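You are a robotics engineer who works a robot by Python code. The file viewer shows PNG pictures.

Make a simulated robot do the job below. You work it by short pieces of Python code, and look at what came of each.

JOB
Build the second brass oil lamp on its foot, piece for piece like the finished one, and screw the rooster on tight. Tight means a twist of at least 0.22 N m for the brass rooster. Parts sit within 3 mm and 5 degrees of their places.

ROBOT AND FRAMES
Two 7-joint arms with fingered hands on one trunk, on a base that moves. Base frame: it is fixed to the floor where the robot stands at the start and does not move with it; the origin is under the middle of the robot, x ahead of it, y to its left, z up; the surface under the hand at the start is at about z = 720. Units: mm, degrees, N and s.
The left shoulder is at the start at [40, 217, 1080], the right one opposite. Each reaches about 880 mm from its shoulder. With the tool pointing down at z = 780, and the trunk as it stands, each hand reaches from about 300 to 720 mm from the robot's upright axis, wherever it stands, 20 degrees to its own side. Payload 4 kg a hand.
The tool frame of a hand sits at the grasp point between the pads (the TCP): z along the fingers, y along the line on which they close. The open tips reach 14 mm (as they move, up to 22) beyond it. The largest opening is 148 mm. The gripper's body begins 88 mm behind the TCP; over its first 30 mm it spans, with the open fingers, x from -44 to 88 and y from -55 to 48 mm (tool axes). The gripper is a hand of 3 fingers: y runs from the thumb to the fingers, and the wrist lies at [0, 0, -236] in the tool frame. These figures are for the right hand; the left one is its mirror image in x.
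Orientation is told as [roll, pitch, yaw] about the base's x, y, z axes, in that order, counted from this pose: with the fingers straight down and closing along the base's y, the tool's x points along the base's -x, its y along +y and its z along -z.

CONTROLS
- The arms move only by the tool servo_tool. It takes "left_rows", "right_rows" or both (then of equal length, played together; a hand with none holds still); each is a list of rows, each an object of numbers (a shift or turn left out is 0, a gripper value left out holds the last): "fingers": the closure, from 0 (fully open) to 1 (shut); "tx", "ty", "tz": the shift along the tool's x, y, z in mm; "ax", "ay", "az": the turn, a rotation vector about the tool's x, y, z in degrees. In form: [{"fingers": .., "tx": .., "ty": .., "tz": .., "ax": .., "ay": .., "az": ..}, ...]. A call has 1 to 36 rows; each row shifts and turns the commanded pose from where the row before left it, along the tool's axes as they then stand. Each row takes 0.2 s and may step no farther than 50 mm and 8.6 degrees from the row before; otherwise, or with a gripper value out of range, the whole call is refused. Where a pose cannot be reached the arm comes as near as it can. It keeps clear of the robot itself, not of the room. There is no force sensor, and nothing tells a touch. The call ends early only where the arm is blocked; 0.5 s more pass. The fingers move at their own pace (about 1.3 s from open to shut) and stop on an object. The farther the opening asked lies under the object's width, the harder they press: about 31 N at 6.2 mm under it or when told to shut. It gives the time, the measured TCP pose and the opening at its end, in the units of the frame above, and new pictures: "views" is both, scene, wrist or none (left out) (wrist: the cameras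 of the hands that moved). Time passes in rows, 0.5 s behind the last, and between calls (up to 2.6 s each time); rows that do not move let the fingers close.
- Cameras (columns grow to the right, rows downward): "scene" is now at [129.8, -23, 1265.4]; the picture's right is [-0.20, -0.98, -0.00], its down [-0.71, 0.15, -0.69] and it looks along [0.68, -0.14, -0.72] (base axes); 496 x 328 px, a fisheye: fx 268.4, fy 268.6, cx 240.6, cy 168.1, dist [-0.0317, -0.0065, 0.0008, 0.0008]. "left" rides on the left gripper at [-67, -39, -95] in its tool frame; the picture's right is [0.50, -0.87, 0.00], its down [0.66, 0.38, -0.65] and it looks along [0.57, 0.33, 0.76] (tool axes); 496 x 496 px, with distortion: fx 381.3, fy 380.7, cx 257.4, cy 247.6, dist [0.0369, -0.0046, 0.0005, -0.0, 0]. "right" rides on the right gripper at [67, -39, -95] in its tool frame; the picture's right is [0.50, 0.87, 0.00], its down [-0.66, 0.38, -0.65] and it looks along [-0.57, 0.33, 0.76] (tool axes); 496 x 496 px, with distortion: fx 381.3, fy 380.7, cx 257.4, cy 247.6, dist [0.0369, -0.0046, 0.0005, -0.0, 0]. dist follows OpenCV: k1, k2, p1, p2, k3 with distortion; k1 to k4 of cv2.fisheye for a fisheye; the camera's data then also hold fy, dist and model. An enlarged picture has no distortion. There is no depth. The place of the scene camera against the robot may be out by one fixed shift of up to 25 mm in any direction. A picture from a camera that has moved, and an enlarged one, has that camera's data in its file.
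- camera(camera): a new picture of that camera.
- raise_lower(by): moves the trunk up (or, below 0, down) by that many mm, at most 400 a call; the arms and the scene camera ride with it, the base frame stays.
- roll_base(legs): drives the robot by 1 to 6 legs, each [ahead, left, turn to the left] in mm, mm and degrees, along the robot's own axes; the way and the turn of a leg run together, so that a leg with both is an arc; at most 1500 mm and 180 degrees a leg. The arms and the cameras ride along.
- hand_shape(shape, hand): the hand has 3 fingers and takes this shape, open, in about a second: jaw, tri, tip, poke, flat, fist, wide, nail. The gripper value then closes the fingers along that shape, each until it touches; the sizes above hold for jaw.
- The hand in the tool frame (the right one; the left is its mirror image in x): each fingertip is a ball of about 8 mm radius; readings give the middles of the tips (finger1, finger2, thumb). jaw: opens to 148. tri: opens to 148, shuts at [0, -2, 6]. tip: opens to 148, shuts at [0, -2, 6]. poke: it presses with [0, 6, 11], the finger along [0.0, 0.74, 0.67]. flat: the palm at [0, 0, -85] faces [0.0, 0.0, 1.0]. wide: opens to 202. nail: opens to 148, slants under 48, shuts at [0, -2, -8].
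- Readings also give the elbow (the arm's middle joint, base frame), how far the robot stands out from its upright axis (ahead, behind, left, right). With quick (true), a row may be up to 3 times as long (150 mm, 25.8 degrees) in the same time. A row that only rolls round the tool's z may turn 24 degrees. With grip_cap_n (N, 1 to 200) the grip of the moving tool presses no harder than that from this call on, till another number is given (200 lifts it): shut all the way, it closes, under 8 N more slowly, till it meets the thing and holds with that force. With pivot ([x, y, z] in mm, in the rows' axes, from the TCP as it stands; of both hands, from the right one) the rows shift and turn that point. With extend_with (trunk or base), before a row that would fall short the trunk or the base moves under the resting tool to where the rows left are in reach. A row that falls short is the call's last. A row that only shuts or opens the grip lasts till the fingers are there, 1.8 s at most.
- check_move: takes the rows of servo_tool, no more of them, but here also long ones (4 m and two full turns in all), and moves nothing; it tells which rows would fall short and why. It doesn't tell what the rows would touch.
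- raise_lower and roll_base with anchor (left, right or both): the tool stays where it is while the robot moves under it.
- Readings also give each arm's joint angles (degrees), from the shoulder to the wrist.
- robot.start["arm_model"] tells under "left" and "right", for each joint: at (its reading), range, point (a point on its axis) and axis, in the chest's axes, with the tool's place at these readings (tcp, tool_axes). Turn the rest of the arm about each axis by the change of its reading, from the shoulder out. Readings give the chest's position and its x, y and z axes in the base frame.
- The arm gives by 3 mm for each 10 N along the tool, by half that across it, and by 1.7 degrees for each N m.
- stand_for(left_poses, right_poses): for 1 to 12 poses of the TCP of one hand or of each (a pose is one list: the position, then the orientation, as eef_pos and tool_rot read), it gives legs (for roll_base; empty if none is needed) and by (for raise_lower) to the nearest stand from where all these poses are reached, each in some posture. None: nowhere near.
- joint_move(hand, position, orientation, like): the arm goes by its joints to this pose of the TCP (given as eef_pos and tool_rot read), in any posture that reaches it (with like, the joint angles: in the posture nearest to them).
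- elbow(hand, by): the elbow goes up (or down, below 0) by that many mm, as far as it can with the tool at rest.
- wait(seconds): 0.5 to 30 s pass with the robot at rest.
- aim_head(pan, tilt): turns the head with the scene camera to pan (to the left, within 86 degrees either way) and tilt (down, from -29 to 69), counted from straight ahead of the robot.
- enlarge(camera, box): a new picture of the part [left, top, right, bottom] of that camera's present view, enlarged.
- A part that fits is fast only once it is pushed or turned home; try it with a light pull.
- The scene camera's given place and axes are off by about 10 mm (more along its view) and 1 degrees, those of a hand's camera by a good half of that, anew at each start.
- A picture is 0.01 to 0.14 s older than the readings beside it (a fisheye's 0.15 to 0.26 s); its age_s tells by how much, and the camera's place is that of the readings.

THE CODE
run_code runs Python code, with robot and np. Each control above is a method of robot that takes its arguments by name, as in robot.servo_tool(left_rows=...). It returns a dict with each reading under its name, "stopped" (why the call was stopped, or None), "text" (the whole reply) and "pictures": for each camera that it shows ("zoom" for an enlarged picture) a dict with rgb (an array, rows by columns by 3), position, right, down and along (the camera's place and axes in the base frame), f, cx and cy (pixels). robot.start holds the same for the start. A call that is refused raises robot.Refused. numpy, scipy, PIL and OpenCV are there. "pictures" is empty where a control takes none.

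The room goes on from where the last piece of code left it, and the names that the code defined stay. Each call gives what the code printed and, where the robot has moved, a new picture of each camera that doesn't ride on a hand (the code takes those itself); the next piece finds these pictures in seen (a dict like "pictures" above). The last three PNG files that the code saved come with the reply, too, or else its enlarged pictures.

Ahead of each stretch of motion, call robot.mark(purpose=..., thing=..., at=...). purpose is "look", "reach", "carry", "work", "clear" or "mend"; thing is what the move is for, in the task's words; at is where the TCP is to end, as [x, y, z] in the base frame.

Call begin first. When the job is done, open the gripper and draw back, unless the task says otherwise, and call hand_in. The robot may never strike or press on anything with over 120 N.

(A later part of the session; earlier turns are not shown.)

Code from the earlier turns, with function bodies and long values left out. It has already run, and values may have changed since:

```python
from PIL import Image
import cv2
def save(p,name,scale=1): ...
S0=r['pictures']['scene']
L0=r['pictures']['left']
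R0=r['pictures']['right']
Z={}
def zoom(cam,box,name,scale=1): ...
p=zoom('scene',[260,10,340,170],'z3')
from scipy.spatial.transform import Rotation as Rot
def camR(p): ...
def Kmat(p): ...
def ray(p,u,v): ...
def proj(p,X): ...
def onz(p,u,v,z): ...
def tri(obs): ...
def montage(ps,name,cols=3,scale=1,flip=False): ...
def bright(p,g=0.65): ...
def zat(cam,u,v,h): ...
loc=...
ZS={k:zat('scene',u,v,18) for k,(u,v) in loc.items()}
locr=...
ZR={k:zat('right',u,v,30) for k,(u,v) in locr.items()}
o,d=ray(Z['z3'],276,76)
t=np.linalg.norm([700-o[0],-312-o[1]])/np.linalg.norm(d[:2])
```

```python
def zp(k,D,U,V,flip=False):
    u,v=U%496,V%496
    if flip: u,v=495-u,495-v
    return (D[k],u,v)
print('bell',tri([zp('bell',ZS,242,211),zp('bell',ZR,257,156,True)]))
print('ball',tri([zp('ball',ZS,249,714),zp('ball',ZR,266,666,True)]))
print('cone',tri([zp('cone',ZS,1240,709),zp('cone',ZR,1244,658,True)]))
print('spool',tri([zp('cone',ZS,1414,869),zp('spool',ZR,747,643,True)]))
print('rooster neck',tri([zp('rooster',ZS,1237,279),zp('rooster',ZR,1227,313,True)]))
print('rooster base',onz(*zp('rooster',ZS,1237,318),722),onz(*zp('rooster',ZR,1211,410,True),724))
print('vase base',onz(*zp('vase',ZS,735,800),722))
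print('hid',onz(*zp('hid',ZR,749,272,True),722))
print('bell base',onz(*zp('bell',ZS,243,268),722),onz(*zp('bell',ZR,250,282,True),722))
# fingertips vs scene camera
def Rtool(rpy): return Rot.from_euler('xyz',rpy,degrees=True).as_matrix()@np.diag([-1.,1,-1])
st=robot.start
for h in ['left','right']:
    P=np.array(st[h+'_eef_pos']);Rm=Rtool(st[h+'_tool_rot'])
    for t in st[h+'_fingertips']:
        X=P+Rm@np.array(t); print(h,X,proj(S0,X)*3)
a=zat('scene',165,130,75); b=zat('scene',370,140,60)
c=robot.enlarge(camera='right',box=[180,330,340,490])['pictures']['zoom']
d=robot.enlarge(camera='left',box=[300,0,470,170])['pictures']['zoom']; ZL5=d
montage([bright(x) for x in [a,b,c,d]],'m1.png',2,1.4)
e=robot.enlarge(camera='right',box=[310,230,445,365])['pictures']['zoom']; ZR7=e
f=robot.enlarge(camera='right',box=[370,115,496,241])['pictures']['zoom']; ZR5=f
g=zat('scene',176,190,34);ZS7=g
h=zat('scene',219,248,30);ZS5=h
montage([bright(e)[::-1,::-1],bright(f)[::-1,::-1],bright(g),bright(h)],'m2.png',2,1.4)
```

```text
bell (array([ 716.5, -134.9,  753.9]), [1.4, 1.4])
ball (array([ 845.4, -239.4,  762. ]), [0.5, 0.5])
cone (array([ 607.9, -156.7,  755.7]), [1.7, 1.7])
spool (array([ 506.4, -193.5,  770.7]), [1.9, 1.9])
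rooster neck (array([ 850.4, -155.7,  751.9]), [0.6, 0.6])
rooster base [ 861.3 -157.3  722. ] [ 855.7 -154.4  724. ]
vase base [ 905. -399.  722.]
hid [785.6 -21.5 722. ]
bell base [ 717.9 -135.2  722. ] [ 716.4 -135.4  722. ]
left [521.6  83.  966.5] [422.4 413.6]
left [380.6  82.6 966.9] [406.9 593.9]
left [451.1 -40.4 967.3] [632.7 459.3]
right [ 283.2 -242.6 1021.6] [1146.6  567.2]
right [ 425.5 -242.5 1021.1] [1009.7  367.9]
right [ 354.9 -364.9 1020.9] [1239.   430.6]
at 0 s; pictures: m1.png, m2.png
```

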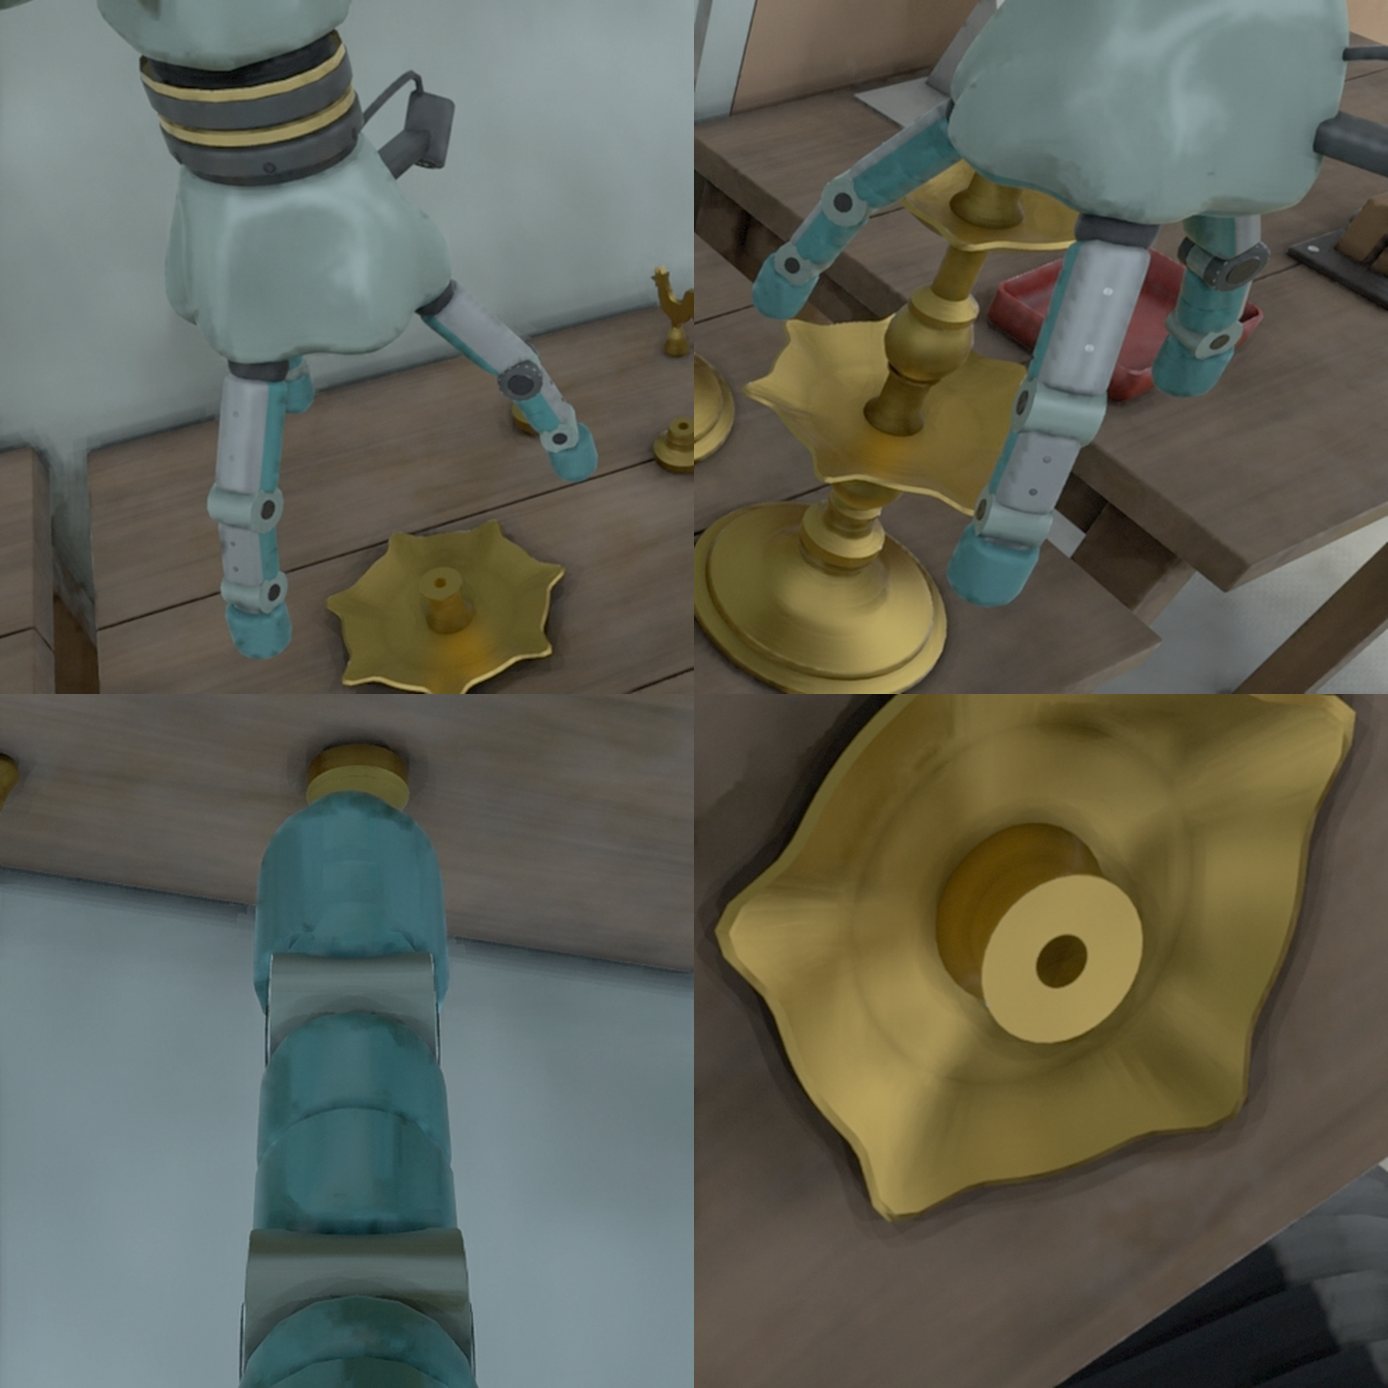

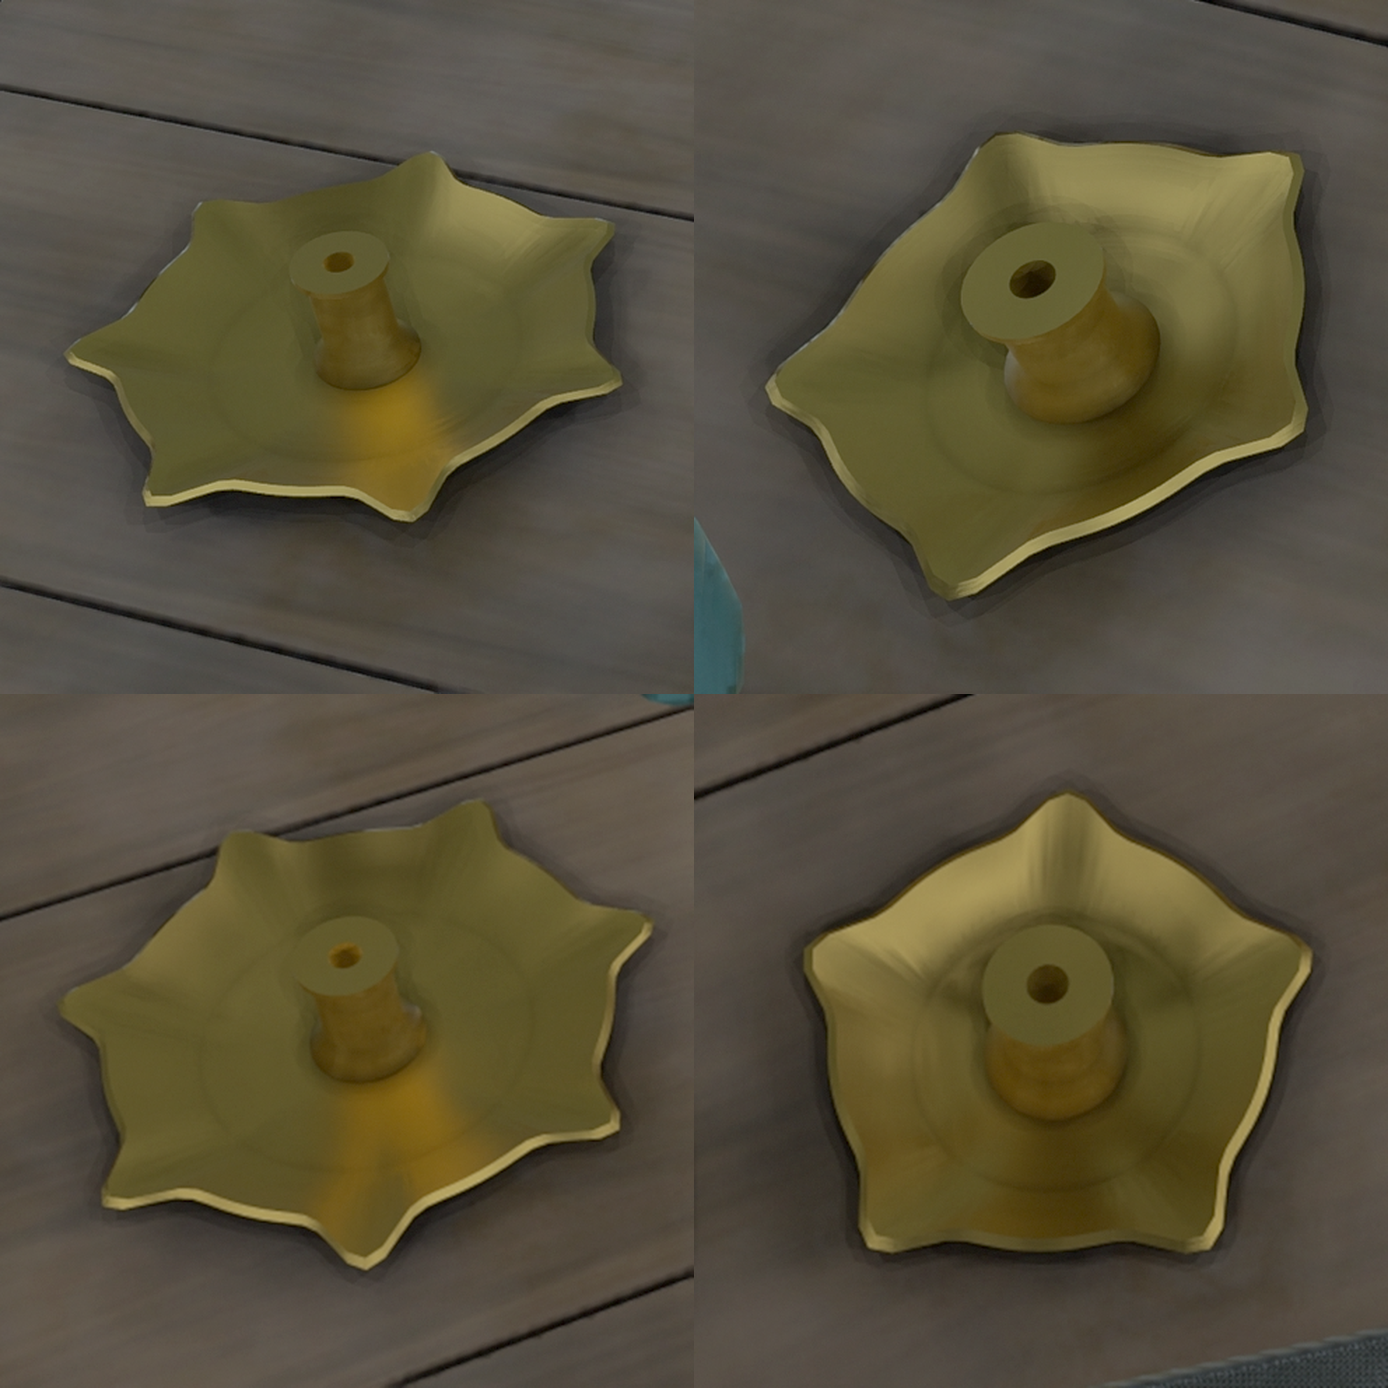

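```python
from scipy.optimize import least_squares
from scipy.spatial.transform import Slerp
AM=robot.start['arm_model']
cur=dict(robot.start)
def upd(r):
    for k,v in r.items():
        if k not in('pictures','text'): cur[k]=v
    return r
def pose(h): return np.array(cur[h+'_eef_pos'],float),Rtool(cur[h+'_tool_rot'])
def rpy(Rm): return Rot.from_matrix(Rm@np.diag([-1.,1,-1])).as_euler('xyz',degrees=True)
def chest(): 
    return np.array(cur['chest position'],float),np.array(cur['chest axes'],float).T
def fk(h,q,ch=None):
    m=AM[h];Rr=np.eye(3);t=np.zeros(3);pts=[]
    for i in range(7):
        a=np.array(m['axis'][i]);a=a/np.linalg.norm(a);p=np.array(m['point'][i])
        pts.append(Rr@p+t)
        Ri=Rot.from_rotvec(a*np.radians(q[i]-m['at'][i])).as_matrix()
        t=Rr@(p-Ri@p)+t;Rr=Rr@Ri
    P=Rr@np.array(m['tcp'])+t;Rm=Rr@np.array(m['tool_axes']).T
    c,A=ch if ch is not None else chest()
    return A@P+c,A@Rm,np.array(pts)@A.T+c
def ik(h,P,Rm,q0,ch=None,w=0.02):
    rg=np.array(AM[h]['range']);q0=np.clip(np.array(q0,float),rg[:,0]+2.01,rg[:,1]-2.01)
    def f(q):
        p,r,_=fk(h,q,ch)
        return np.r_[p-P,Rot.from_matrix(r@Rm.T).as_rotvec()*300,w*(q-q0)]
    s=least_squares(f,q0,bounds=(rg[:,0]+2,rg[:,1]-2))
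    return s.x,np.linalg.norm(s.fun[:6])
def rows_from(P0,R0_,poses):
    rows=[];P,Rm=P0,R0_
    for Pn,Rn in poses:
        t=Rm.T@(Pn-P);a=Rot.from_matrix(Rm.T@Rn).as_rotvec(degrees=True)
        rows.append(dict(tx=float(t[0]),ty=float(t[1]),tz=float(t[2]),ax=float(a[0]),ay=float(a[1]),az=float(a[2])))
        P,Rm=Pn,Rn
    return rows
def path(wps,step=35.,astep=6.,blend=40.,ease=True,n=None):
    # wps: list of (P,R); corners rounded; returns poses (without the first)
    Ps=np.array([w[0] for w in wps],float);Rs=Rot.from_matrix([w[1] for w in wps])
    L=[max(np.linalg.norm(Ps[i+1]-Ps[i]),np.degrees((Rs[i].inv()*Rs[i+1]).magnitude())*step/astep,1e-3) for i in range(len(wps)-1)]
    s=np.r_[0,np.cumsum(L)];sl=Slerp(s,Rs);T=s[-1]
    def at(x): return np.array([np.interp(x,s,Ps[:,k]) for k in range(3)])
    def sm(x):
        b=min(blend,x,T-x)
        if b<1e-6 or len(wps)==2: return at(x)
        return np.mean([at(y) for y in np.linspace(x-b,x+b,15)],axis=0)
    if n is None:
        n=max(1,int(np.ceil(T/step)))+(2 if ease and T>step*0.8 else 0)
    wv=np.ones(n)
    if ease and n>=5: wv[[0,-1]]=0.35;wv[[1,-2]]=0.7
    elif ease and n>=3: wv[[0,-1]]=0.6
    xs=np.minimum(np.cumsum(wv)/wv.sum()*T,T)
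    return [(sm(x),sl(x).as_matrix()) for x in xs]
def show(r,h):
    print(h,'pos',r[h+'_eef_pos'],'rot',r[h+'_tool_rot'],'open',r[h+'_opening'],'q',r[h+'_joint angles'],'elbow',r[h+'_elbow'],'stopped',r['stopped'],'t',r['time'])
for h in ['left','right']:
    p,r_,pts=fk(h,cur[h+'_joint angles']);print(p,rpy(r_),pts[[1,3,5]],np.linalg.norm(pts[3]-pts[1]),np.linalg.norm(pts[5]-pts[3]))
print('finished base (right cam)',onz(R0,232/2,197/2,725))
def minrot(a,b):
    a=a/np.linalg.norm(a);b=b/np.linalg.norm(b);v=np.cross(a,b);s=np.linalg.norm(v)
    return Rot.from_rotvec(v/max(s,1e-9)*np.arctan2(s,a@b)).as_matrix()
P0,Rr0=pose('right')
for C,yo in [([150,-500,930],14),([150,-500,930],-14),([160,-480,960],14),([200,-600,930],-14),([200,-600,930],14)]:
    C=np.array(C,float);d=np.array([485,-358,915])-C
    d=Rot.from_euler('z',yo,degrees=True).apply(d)
    a0=Rr0@np.array([-0.57,0.33,0.76])
    yaw=np.arctan2(d[1],d[0])-np.arctan2(a0[1],a0[0]);Rz=Rot.from_euler('z',yaw).as_matrix()
    Rn=minrot(Rz@a0,d)@Rz@Rr0;Pn=C-Rn@np.array([67,-39,-95])
    q,e=ik('right',Pn,Rn,cur['right_joint angles']);print(C,yo,Pn,rpy(Rn),q,round(e,1),fk('right',q)[2][[3,5]].ravel())
    rows=rows_from(P0,Rr0,path([(P0,Rr0),(Pn,Rn)]))
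    print(robot.check_move(right_rows=rows)['text'])
```

```text
[446.9  42.1 972.7] [-0.  -0.2  0. ] [[  39.1  216.4 1080.7]
 [ 373.4  311.8 1196.3]
 [ 446.1   42.3 1208.4]] 366.3747635569162 279.37876454799516
[ 350.4 -281.  1027.1] [-0.  -0.1 -0.1] [[  39.1 -216.7 1080.6]
 [ 242.8 -513.2 1150.4]
 [ 349.9 -280.9 1262.8]] 366.48897941019516 279.4164662170713
finished base (right cam) [ 481.8 -374.4  725. ]
[ 150. -500.  930.] 14 [ 247.6 -426.3  921.3] [ 28.1 -39.   -3.3] [ 135.2  132.1 -101.2  133.1 -104.4  104.5   59.9] 0.0 [-114.  -507.4  918.2  110.6 -529.7 1082.9]
every row is in reach
right fingertips at the last pose, as now bent (base frame): [[185.0, -381.0, 887.0], [295.0, -388.0, 977.0], [270.0, -495.0, 887.0]]
[ 150. -500.  930.] -14 [ 270.8 -480.7  921.3] [ 28.1 -39.  -31.3] [ 135.9  133.9 -100.4  138.1 -121.4   98.7   87.5] 0.0 [-118.3 -500.5  910.3  101.3 -507.8 1082.9]
every row is in reach
right fingertips at the last pose, as now bent (base frame): [[235.0, -412.0, 887.0], [329.0, -469.0, 977.0], [257.0, -552.0, 887.0]]
[ 160. -480.  960.] 14 [ 259.6 -411.1  940.6] [ 24.1 -35.1  -3.3] [ 131.6  124.7  -98.1  137.5 -104.9  102.3   73.1] 0.0 [ -95.3 -533.9  955.8  130.6 -500.3 1116.6]
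every row is in reach
right fingertips at the last pose, as now bent (base frame): [[196.0, -365.0, 909.0], [312.0, -372.0, 990.0], [277.0, -482.0, 908.0]]
[ 200. -600.  930.] -14 [ 309.5 -545.6  921.5] [ 28.1 -39.1 -13.9] [ 133.1  122.4 -105.   110.6 -105.3   95.6   57.3] 0.0 [ -80.6 -540.6  957.9  155.7 -622.  1082.8]
every row is in reach
right fingertips at the last pose, as now bent (base frame): [[256.0, -490.0, 887.0], [363.0, -516.0, 977.0], [319.0, -617.0, 887.0]]
[ 200. -600.  930.] 14 [ 271.2 -500.5  921.5] [ 28.1 -39.1  14.1] [ 127.2  118.5 -104.8  105.2  -95.2  109.6   25.7] 0.0 [ -74.9 -551.5  984.6  171.2 -640.2 1082.8]
every row is in reach
right fingertips at the last pose, as now bent (base frame): [[199.0, -476.0, 887.0], [305.0, -449.0, 977.0], [314.0, -559.0, 887.0]]
at 0 s; pictures: scene
```

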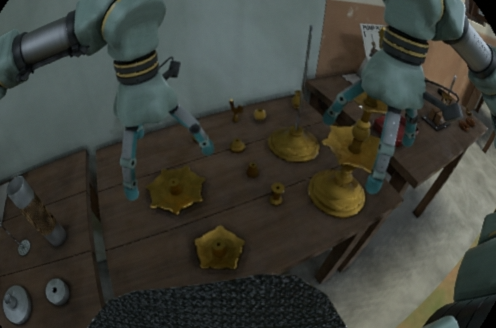

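```python
def run(h,poses,fingers=None,**kw):
    P,Rm=pose(h);rows=rows_from(P,Rm,poses)
    if fingers is not None:
        fl=fingers if hasattr(fingers,'__len__') else [fingers]*len(rows)
        for r_,f in zip(rows,fl):
            if f is not None: r_['fingers']=float(f)
    r=upd(robot.servo_tool(**{h+'_rows':rows},**kw));show(r,h);return r
P0,Rr0=pose('right')
Pn=np.array([270,-485,925.]);Rn=Rtool([28,-39,-31])
Rmid=Slerp([0,1],Rot.from_matrix([Rr0,Rn]))(0.35).as_matrix()
robot.mark(purpose='look',thing='finished brass oil lamp',at=list(Pn))
r=run('right',path([(P0,Rr0),(np.array([290,-335,1000.]),Rmid),(Pn,Rn)]),views='both')
R1=r['pictures']['right'];S1=r['pictures']['scene']
save(R1,'r1.png',2)
a=robot.enlarge(camera='scene',box=[290,25,420,225])['pictures']['zoom'];Z['fin1']=a
Image.fromarray(bright(a)).resize((992,992),Image.LANCZOS).save('z1.png')
print(r['text'])
```

```text
right pos [292.2, -348.4, 992.8] rot [8.2, -17.2, -9.2] open 148.0 q [93.8, 88.2, -55.7, 144.2, -112.3, 120.1, 115.9] elbow [73.5, -581.7, 1099.8] stopped None t 1.8
time: 1.8
left_eef_pos: [451.0, 42.1, 972.7]
left_tool_rot: [0.1, 0.3, 0.1]
left_opening: 147.9
left_shape: jaw
left_fingertips: [[-70.7, 41.2, 6.2], [70.3, 41.0, 6.2], [0.0, -82.1, 5.6]]
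left_joint angles: [109.3, 19.8, -92.7, 100.8, -107.1, 110.2, -44.9]
left_elbow: [375.9, 313.2, 1194.8]
right_eef_pos: [292.2, -348.4, 992.8]
right_tool_rot: [8.2, -17.2, -9.2]
right_opening: 148.0
right_shape: jaw
right_fingertips: [[71.4, 40.7, 5.8], [-70.9, 40.8, 6.1], [-0.3, -81.6, 6.4]]
right_joint angles: [93.8, 88.2, -55.7, 144.2, -112.3, 120.1, 115.9]
right_elbow: [73.5, -581.7, 1099.8]
right hand out of reach, approached as far as the arm can: row 5 (row 5: joint 4 at its end (1 is at the shoulder); short by 10.0 mm and 2.0 degrees)
right joints allow a turn about the tool's z of: [50.0, -280.0]
trunk travel left (down, up): [-250.0, 256.0]
robot x, y, heading: [-1.0, 0.6, -0.1]
stands out: [545.0, 276.0, 368.0, 650.0]
chest position: [2.0, -1.2, 1082.9]
chest axes: [[1.0, 0.0, -0.0027], [0.0, 1.0, 0.001], [0.0027, -0.001, 1.0]]
head pan, tilt: [-11.8, 46.2]
at 2 s; pictures: scene, r1.png, z1.png
```

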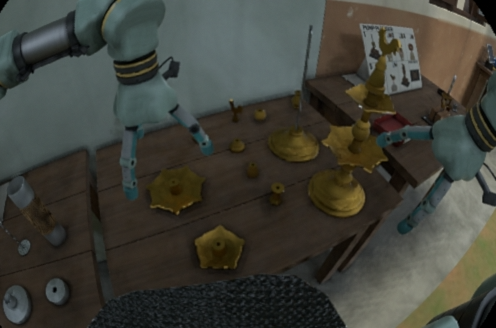

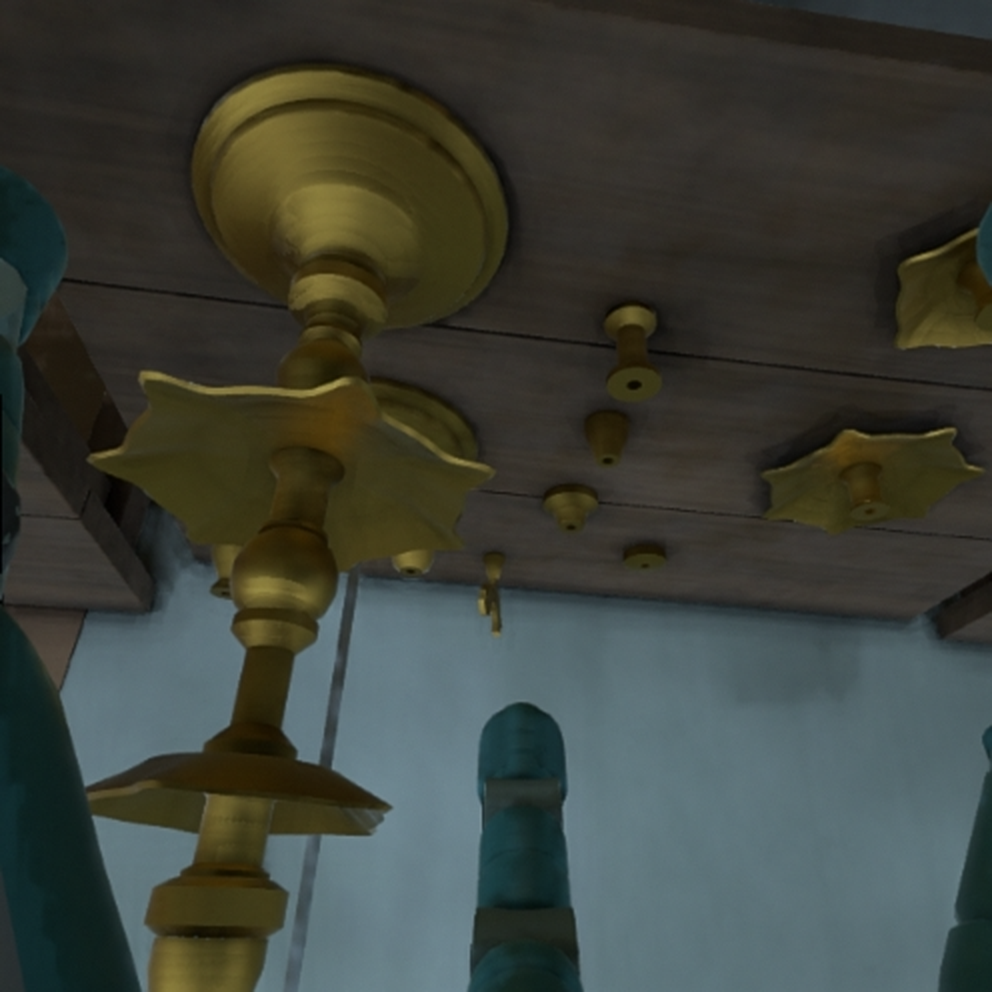

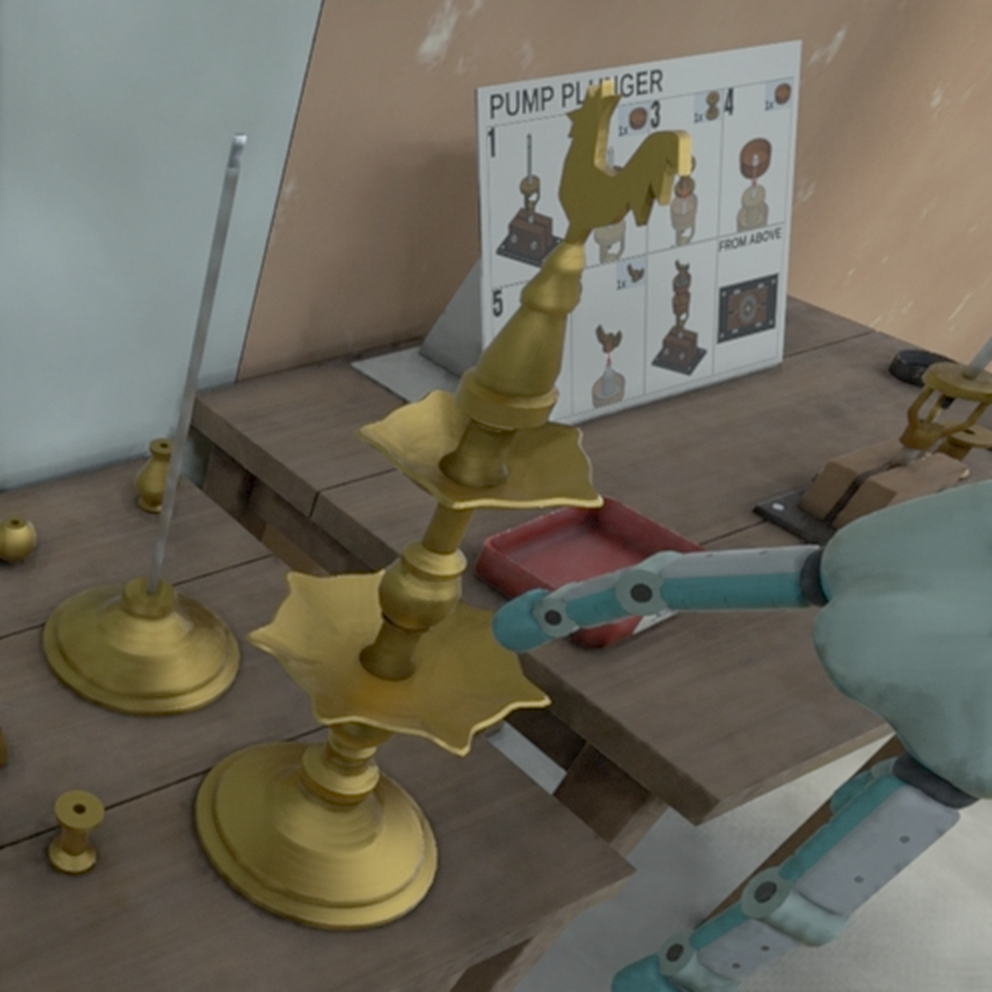

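```python
F={}
for k,(u,v,h) in {'a':(165,160,48),'b':(145,275,52),'c':(128,365,52),'d':(110,445,50),'disc':(322,278,22),'bell':(285,253,22)}.items():
    F[k]=zat('right',u,v,h)
montage([bright(F[k])[::-1,::-1] for k in ['a','b','c','d','disc','bell']],'m1.png',3)
G={}
for k,(u,v,h) in {'a':(344,176,20),'b':(362,132,22),'c':(375,92,22),'d':(388,52,24),'foot':(294,140,30),'tip':(310,34,14)}.items():
    G[k]=zat('scene',u,v,h)
montage([bright(G[k]) for k in G],'m2.png',3)
```

```text
at 2 s; pictures: m1.png, m2.png
```

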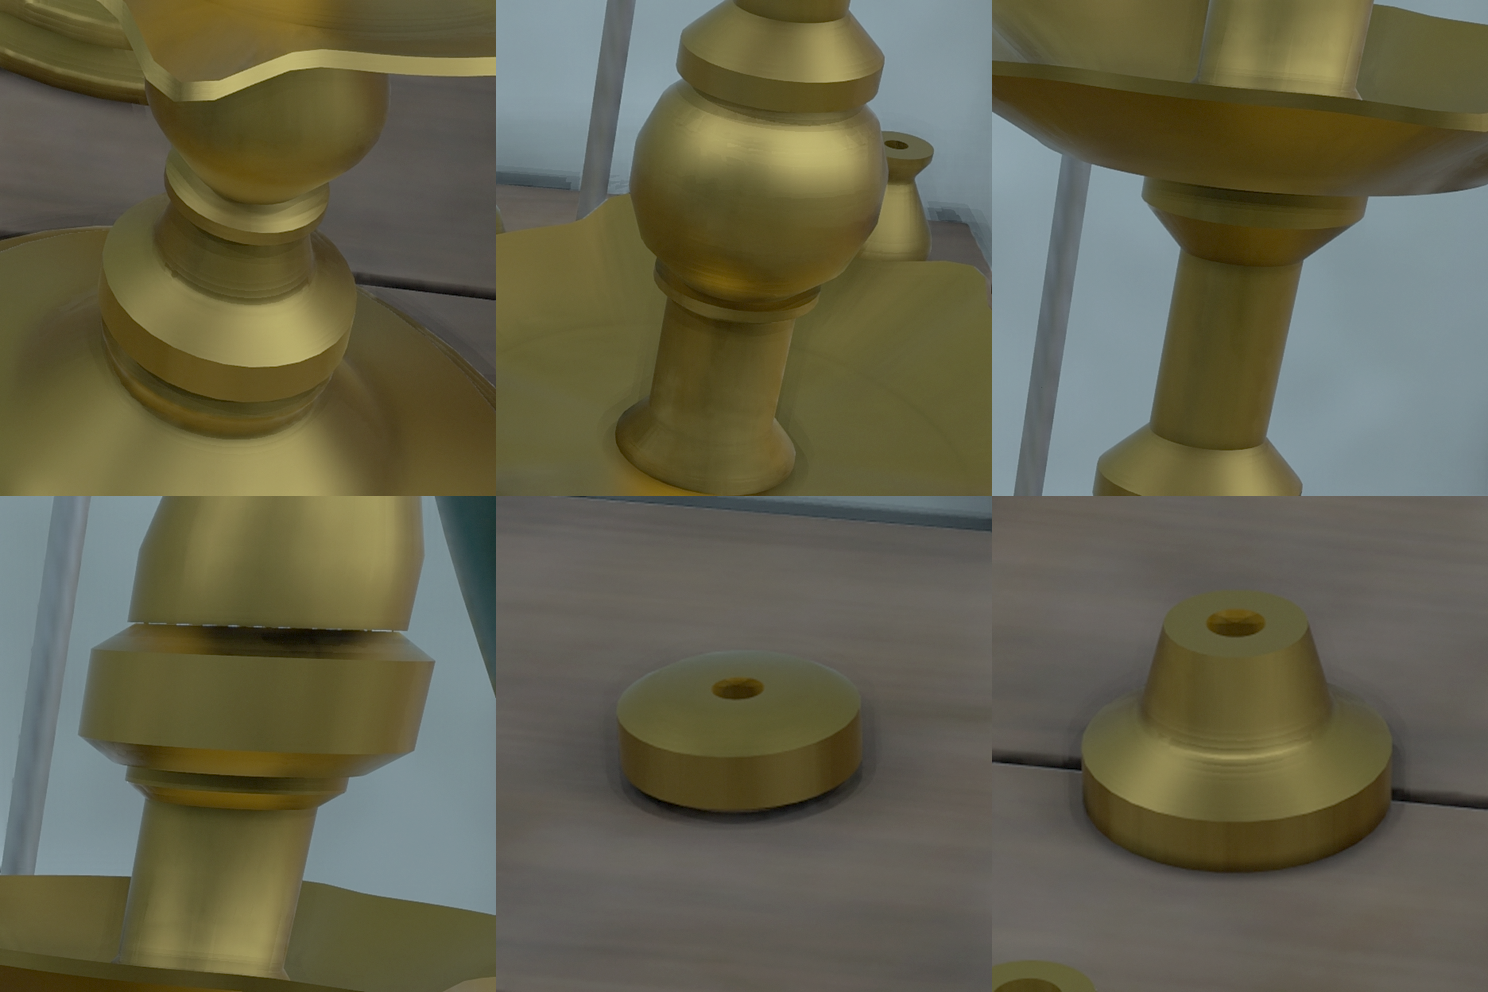

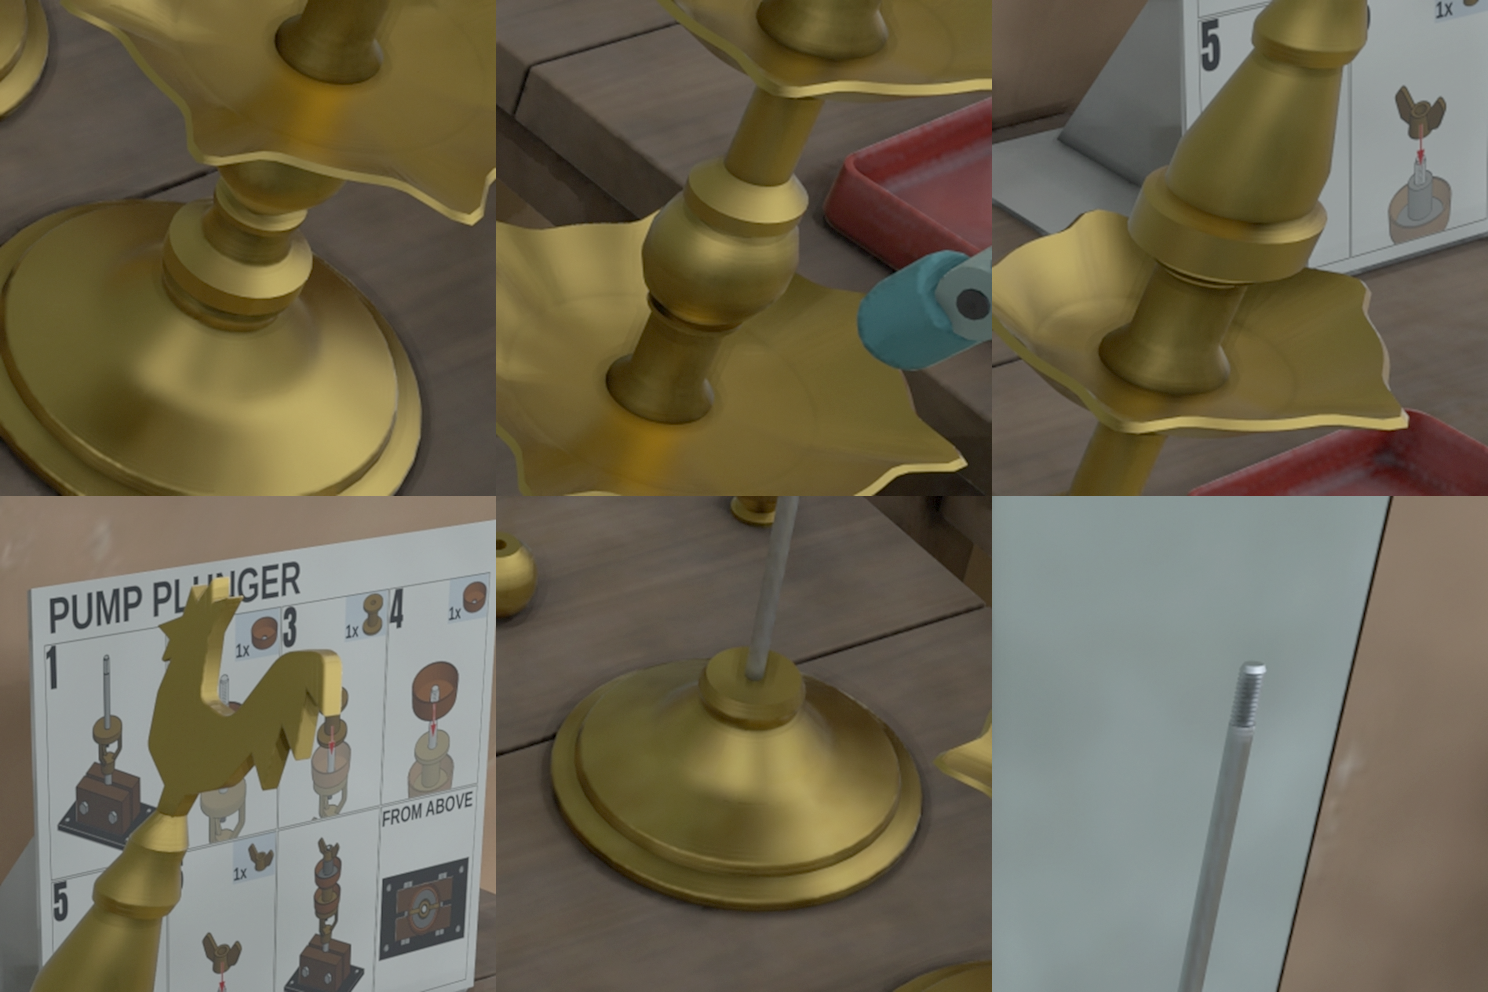

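```python
from PIL import ImageDraw
def rect(p,xy,z0,z1,hw=32,s=8,grid=10,g=0.65):
    c=np.array([xy[0],xy[1],0.]);d=c-np.array(p['position']);d[2]=0;d/=np.linalg.norm(d);lat=np.array([d[1],-d[0],0])
    W=int(2*hw*s);H=int((z1-z0)*s)
    xs=(np.arange(W)+.5)/s-hw;zs=z1-(np.arange(H)+.5)/s
    X=c+xs[None,:,None]*lat+zs[:,None,None]*np.array([0,0,1.])
    uv=proj(p,X.reshape(-1,3)).reshape(H,W,2).astype(np.float32)
    im=Image.fromarray(cv2.remap(bright(p,g),uv[...,0],uv[...,1],cv2.INTER_CUBIC));dr=ImageDraw.Draw(im,'RGBA')
    if grid:
        for z in range(int(np.ceil(z0/grid)*grid),int(z1)+1,grid):
            y=(z1-z)*s;dr.line([0,y,W,y],fill=(0,255,255,70));dr.text((2,y-11),str(z),fill=(255,255,255,255))
        for x in range(int(np.ceil(-hw/grid)*grid),int(hw)+1,grid):
            dr.line([(x+hw)*s,0,(x+hw)*s,H],fill=(255,0,0,90) if x==0 else (0,255,255,70));dr.text(((x+hw)*s+2,2),str(x),fill=(255,255,255,255))
    return np.array(im)
fin=tri([(F['c'],495-(1214-992),495-425),(G['b'],757-496,163)]);print(fin)
fin2=tri([(F['b'],495-(705-496),495-440),(G['b'],660-496,380)]);print(fin2)
print('disc',tri([(F['disc'],495-(737-496),495-(688-496)),]*1+[(R0,263,352)]), onz(F['disc'],495-(737-496),495-(688-496),740))
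bellR=tri([(F['bell'],495-(1235-992),495-(622-496)),zp('bell',ZS,242,211),zp('bell',ZR,257,156,True)]);print(bellR)
ax=fin[0][:2]
montage([rect(F['a'],ax,770,870),rect(F['b'],ax,870,970),rect(F['c'],ax,940,1040),rect(F['d'],ax,1000,1100)],'m1.png',4,0.8)
dxy=onz(F['disc'],495-(737-496),495-(688-496),740)[:2]
montage([rect(F['bell'],bellR[0][:2],705,785),rect(F['disc'],dxy,705,785),rect(ZR['ball'],(845.4,-239.4),705,785),rect(ZR['spool'],(506.4,-193.5),705,785),rect(ZR['cone'],(607.9,-156.7),705,785),rect(ZS['vase'],(905,-399),710,790)],'m2.png',3)
```

```text
(array([ 498.2, -369. ,  963.1]), [1.7, 1.7])
(array([ 499.1, -369. ,  879. ]), [0.2, 0.2])
disc (array([766.4, -32.7, 747.5]), [0.9, 0.9]) [780.9 -24.9 740. ]
(array([ 717.1, -134.9,  753.1]), [0.4, 1.6, 1.2])
at 2 s; pictures: m1.png, m2.png
```

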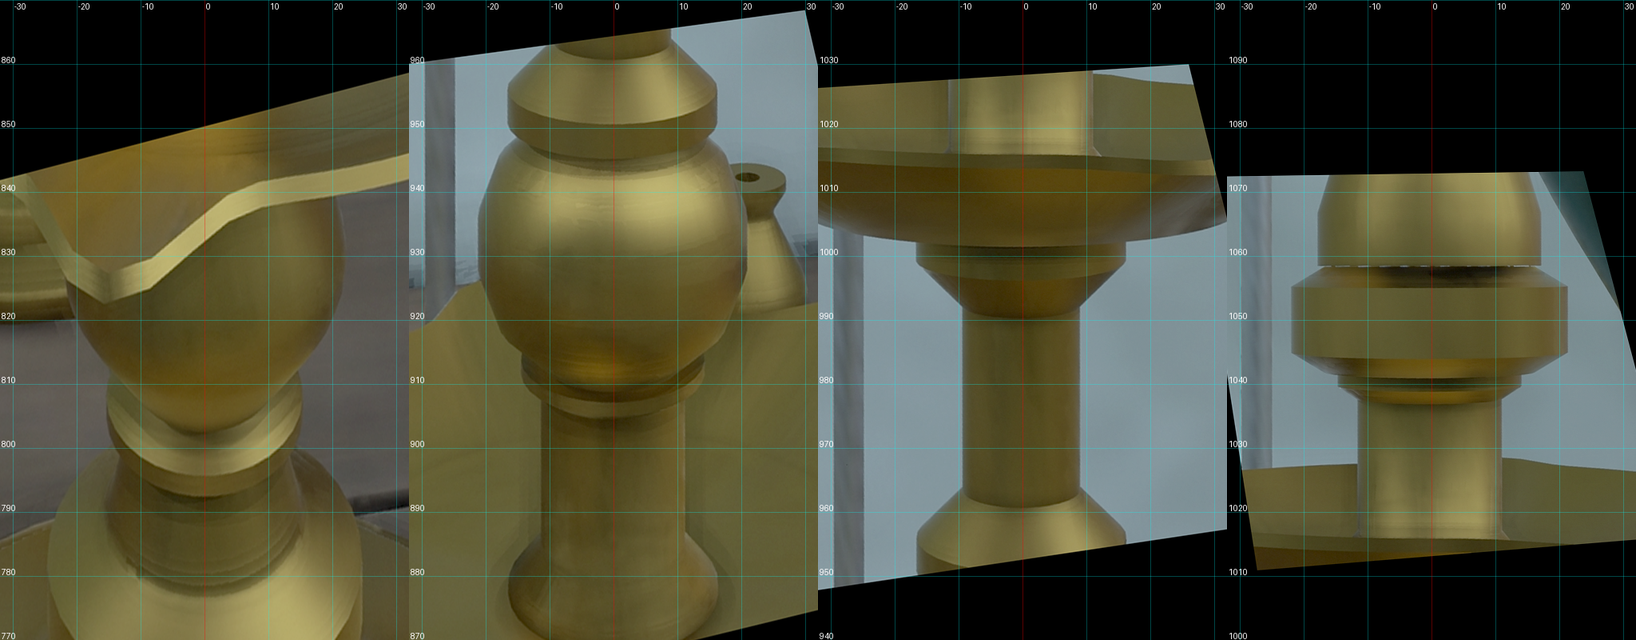

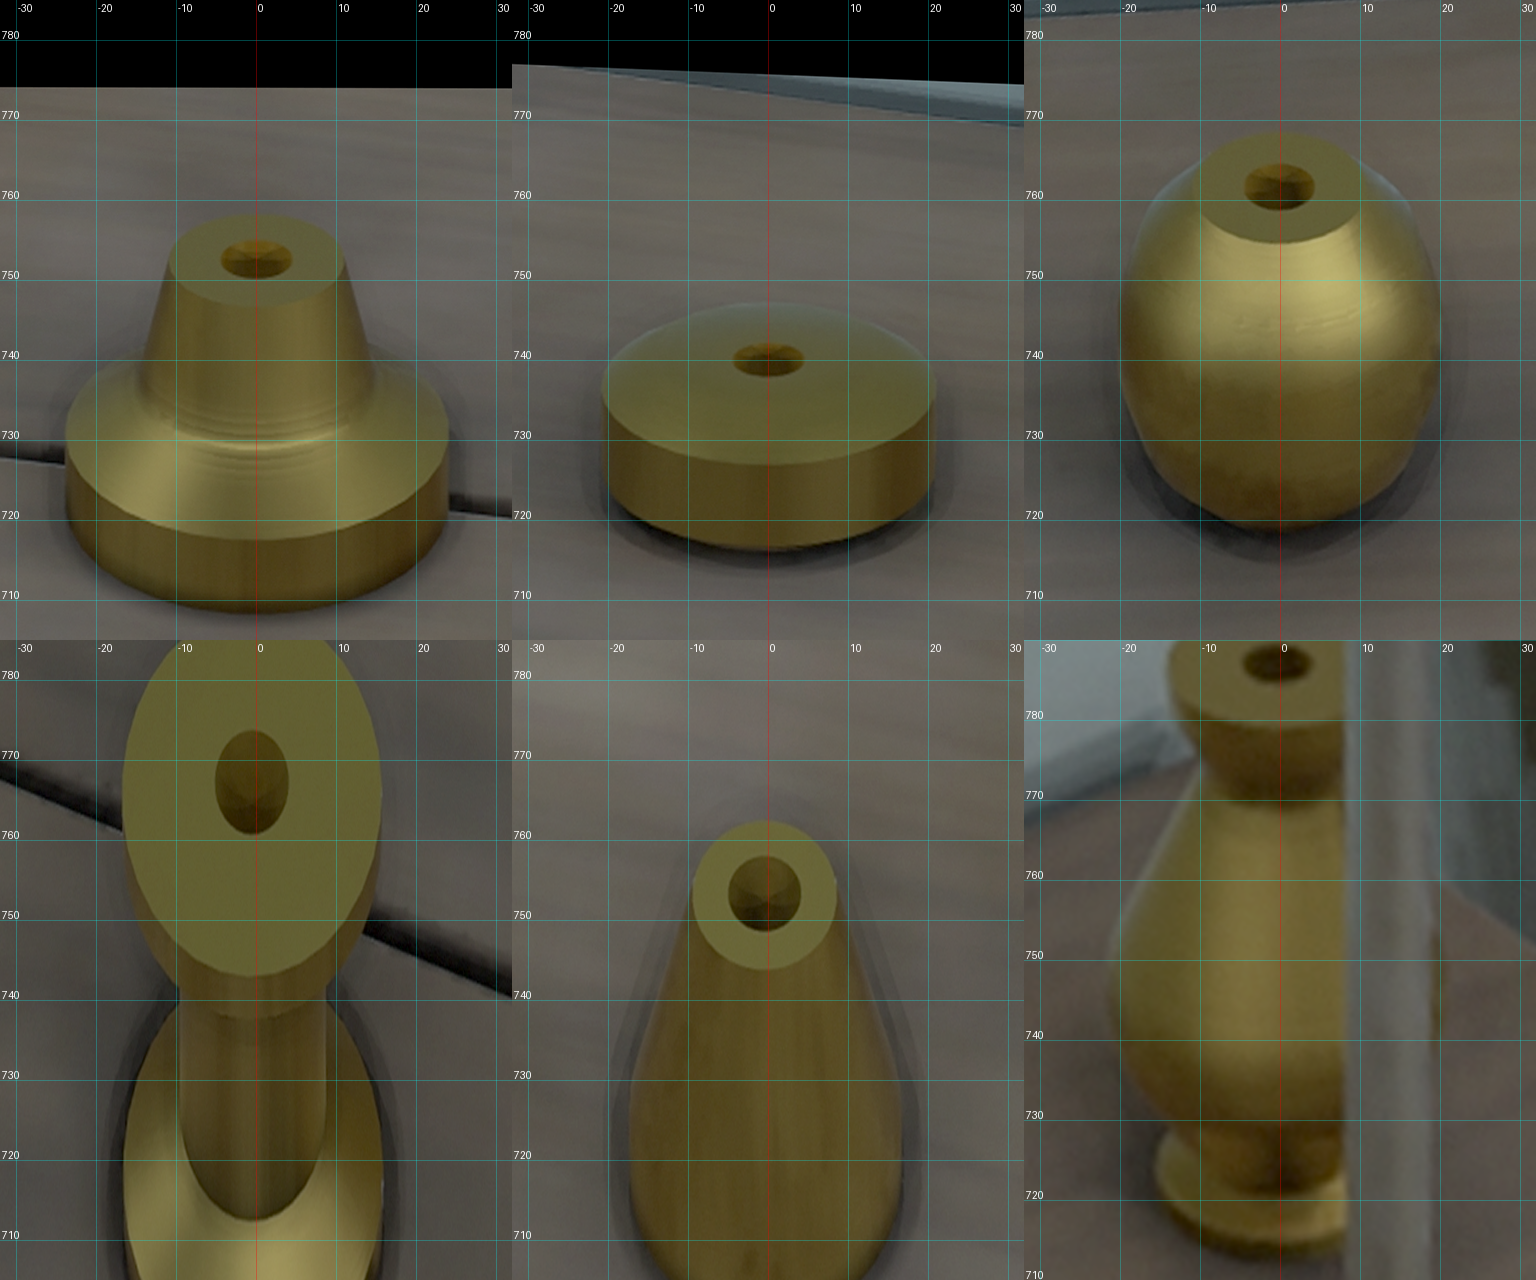

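```python
print(L0['position'])
for nm,(u,v) in {'Lsil1':(572,490),'Lsil2':(590,700),'Lsil3':(612,900),'Lcorner':(640,700),'Lcorner2':(655,930),'Rcorner':(890,265),'Rcorner2':(975,390),'Rsil':(940,235),'knitL':(650,975),'knitR':(985,900)}.items():
    o,d=ray(L0,u/2,v/2);print(nm,[ (o+d*(x-o[0])/d[0]).round(0).tolist() for x in (100,140,180)])
for u in (120,180,240,300):
    v={120:297,180:286,240:278,300:277}[u]
    o,d=ray(S0,u,v);print(u,[ (o+d*(z-o[2])/d[2]).round(0).tolist() for z in (1200,1150,1100,1000)])
# legs on the floor
for nm,(u,v) in {'leg1':(962,845),'leg2':(1025,812),'leg3':(1250,650)}.items(): print(nm,onz(S0,u/3,v/3,0))
a=robot.enlarge(camera='scene',box=[270,170,430,328])['pictures']['zoom']
b=robot.enlarge(camera='left',box=[220,100,496,496])['pictures']['zoom']
montage([bright(a,0.5),bright(b,0.4)],'m1.png',2,1.5)
Image.fromarray(bright(R0,0.45)[:120,250:]).resize((984,480),Image.LANCZOS).save('m2.png')
```

```text
[ 516.8    2.3 1068. ]
Lsil1 [[100.0, 184.0, 539.0], [140.0, 166.0, 589.0], [180.0, 149.0, 640.0]]
Lsil2 [[100.0, 184.0, 762.0], [140.0, 166.0, 791.0], [180.0, 149.0, 821.0]]
Lsil3 [[100.0, 181.0, 891.0], [140.0, 164.0, 908.0], [180.0, 147.0, 925.0]]
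Lcorner [[100.0, 148.0, 774.0], [140.0, 134.0, 802.0], [180.0, 120.0, 830.0]]
Lcorner2 [[100.0, 158.0, 910.0], [140.0, 143.0, 926.0], [180.0, 128.0, 941.0]]
Rcorner [[100.0, -138.0, 420.0], [140.0, -124.0, 482.0], [180.0, -111.0, 545.0]]
Rcorner2 [[100.0, -126.0, 612.0], [140.0, -114.0, 656.0], [180.0, -102.0, 700.0]]
Rsil [[100.0, -183.0, 410.0], [140.0, -165.0, 474.0], [180.0, -147.0, 537.0]]
knitL [[100.0, 164.0, 930.0], [140.0, 148.0, 943.0], [180.0, 133.0, 957.0]]
knitR [[100.0, 3.0, 924.0], [140.0, 3.0, 938.0], [180.0, 3.0, 952.0]]
120 [[152.0, 5.0, 1200.0], [169.0, 26.0, 1150.0], [186.0, 47.0, 1100.0], [219.0, 89.0, 1000.0]]
180 [[154.0, -12.0, 1200.0], [172.0, -4.0, 1150.0], [190.0, 4.0, 1100.0], [226.0, 21.0, 1000.0]]
240 [[153.0, -28.0, 1200.0], [171.0, -31.0, 1150.0], [189.0, -35.0, 1100.0], [225.0, -42.0, 1000.0]]
300 [[150.0, -43.0, 1200.0], [165.0, -58.0, 1150.0], [180.0, -73.0, 1100.0], [211.0, -103.0, 1000.0]]
leg1 [ 461.8 -501.1    0. ]
leg2 [ 485.1 -632.5    0. ]
leg3 [  645.8 -1309.3     0. ]
at 2 s; pictures: m1.png, m2.png
```

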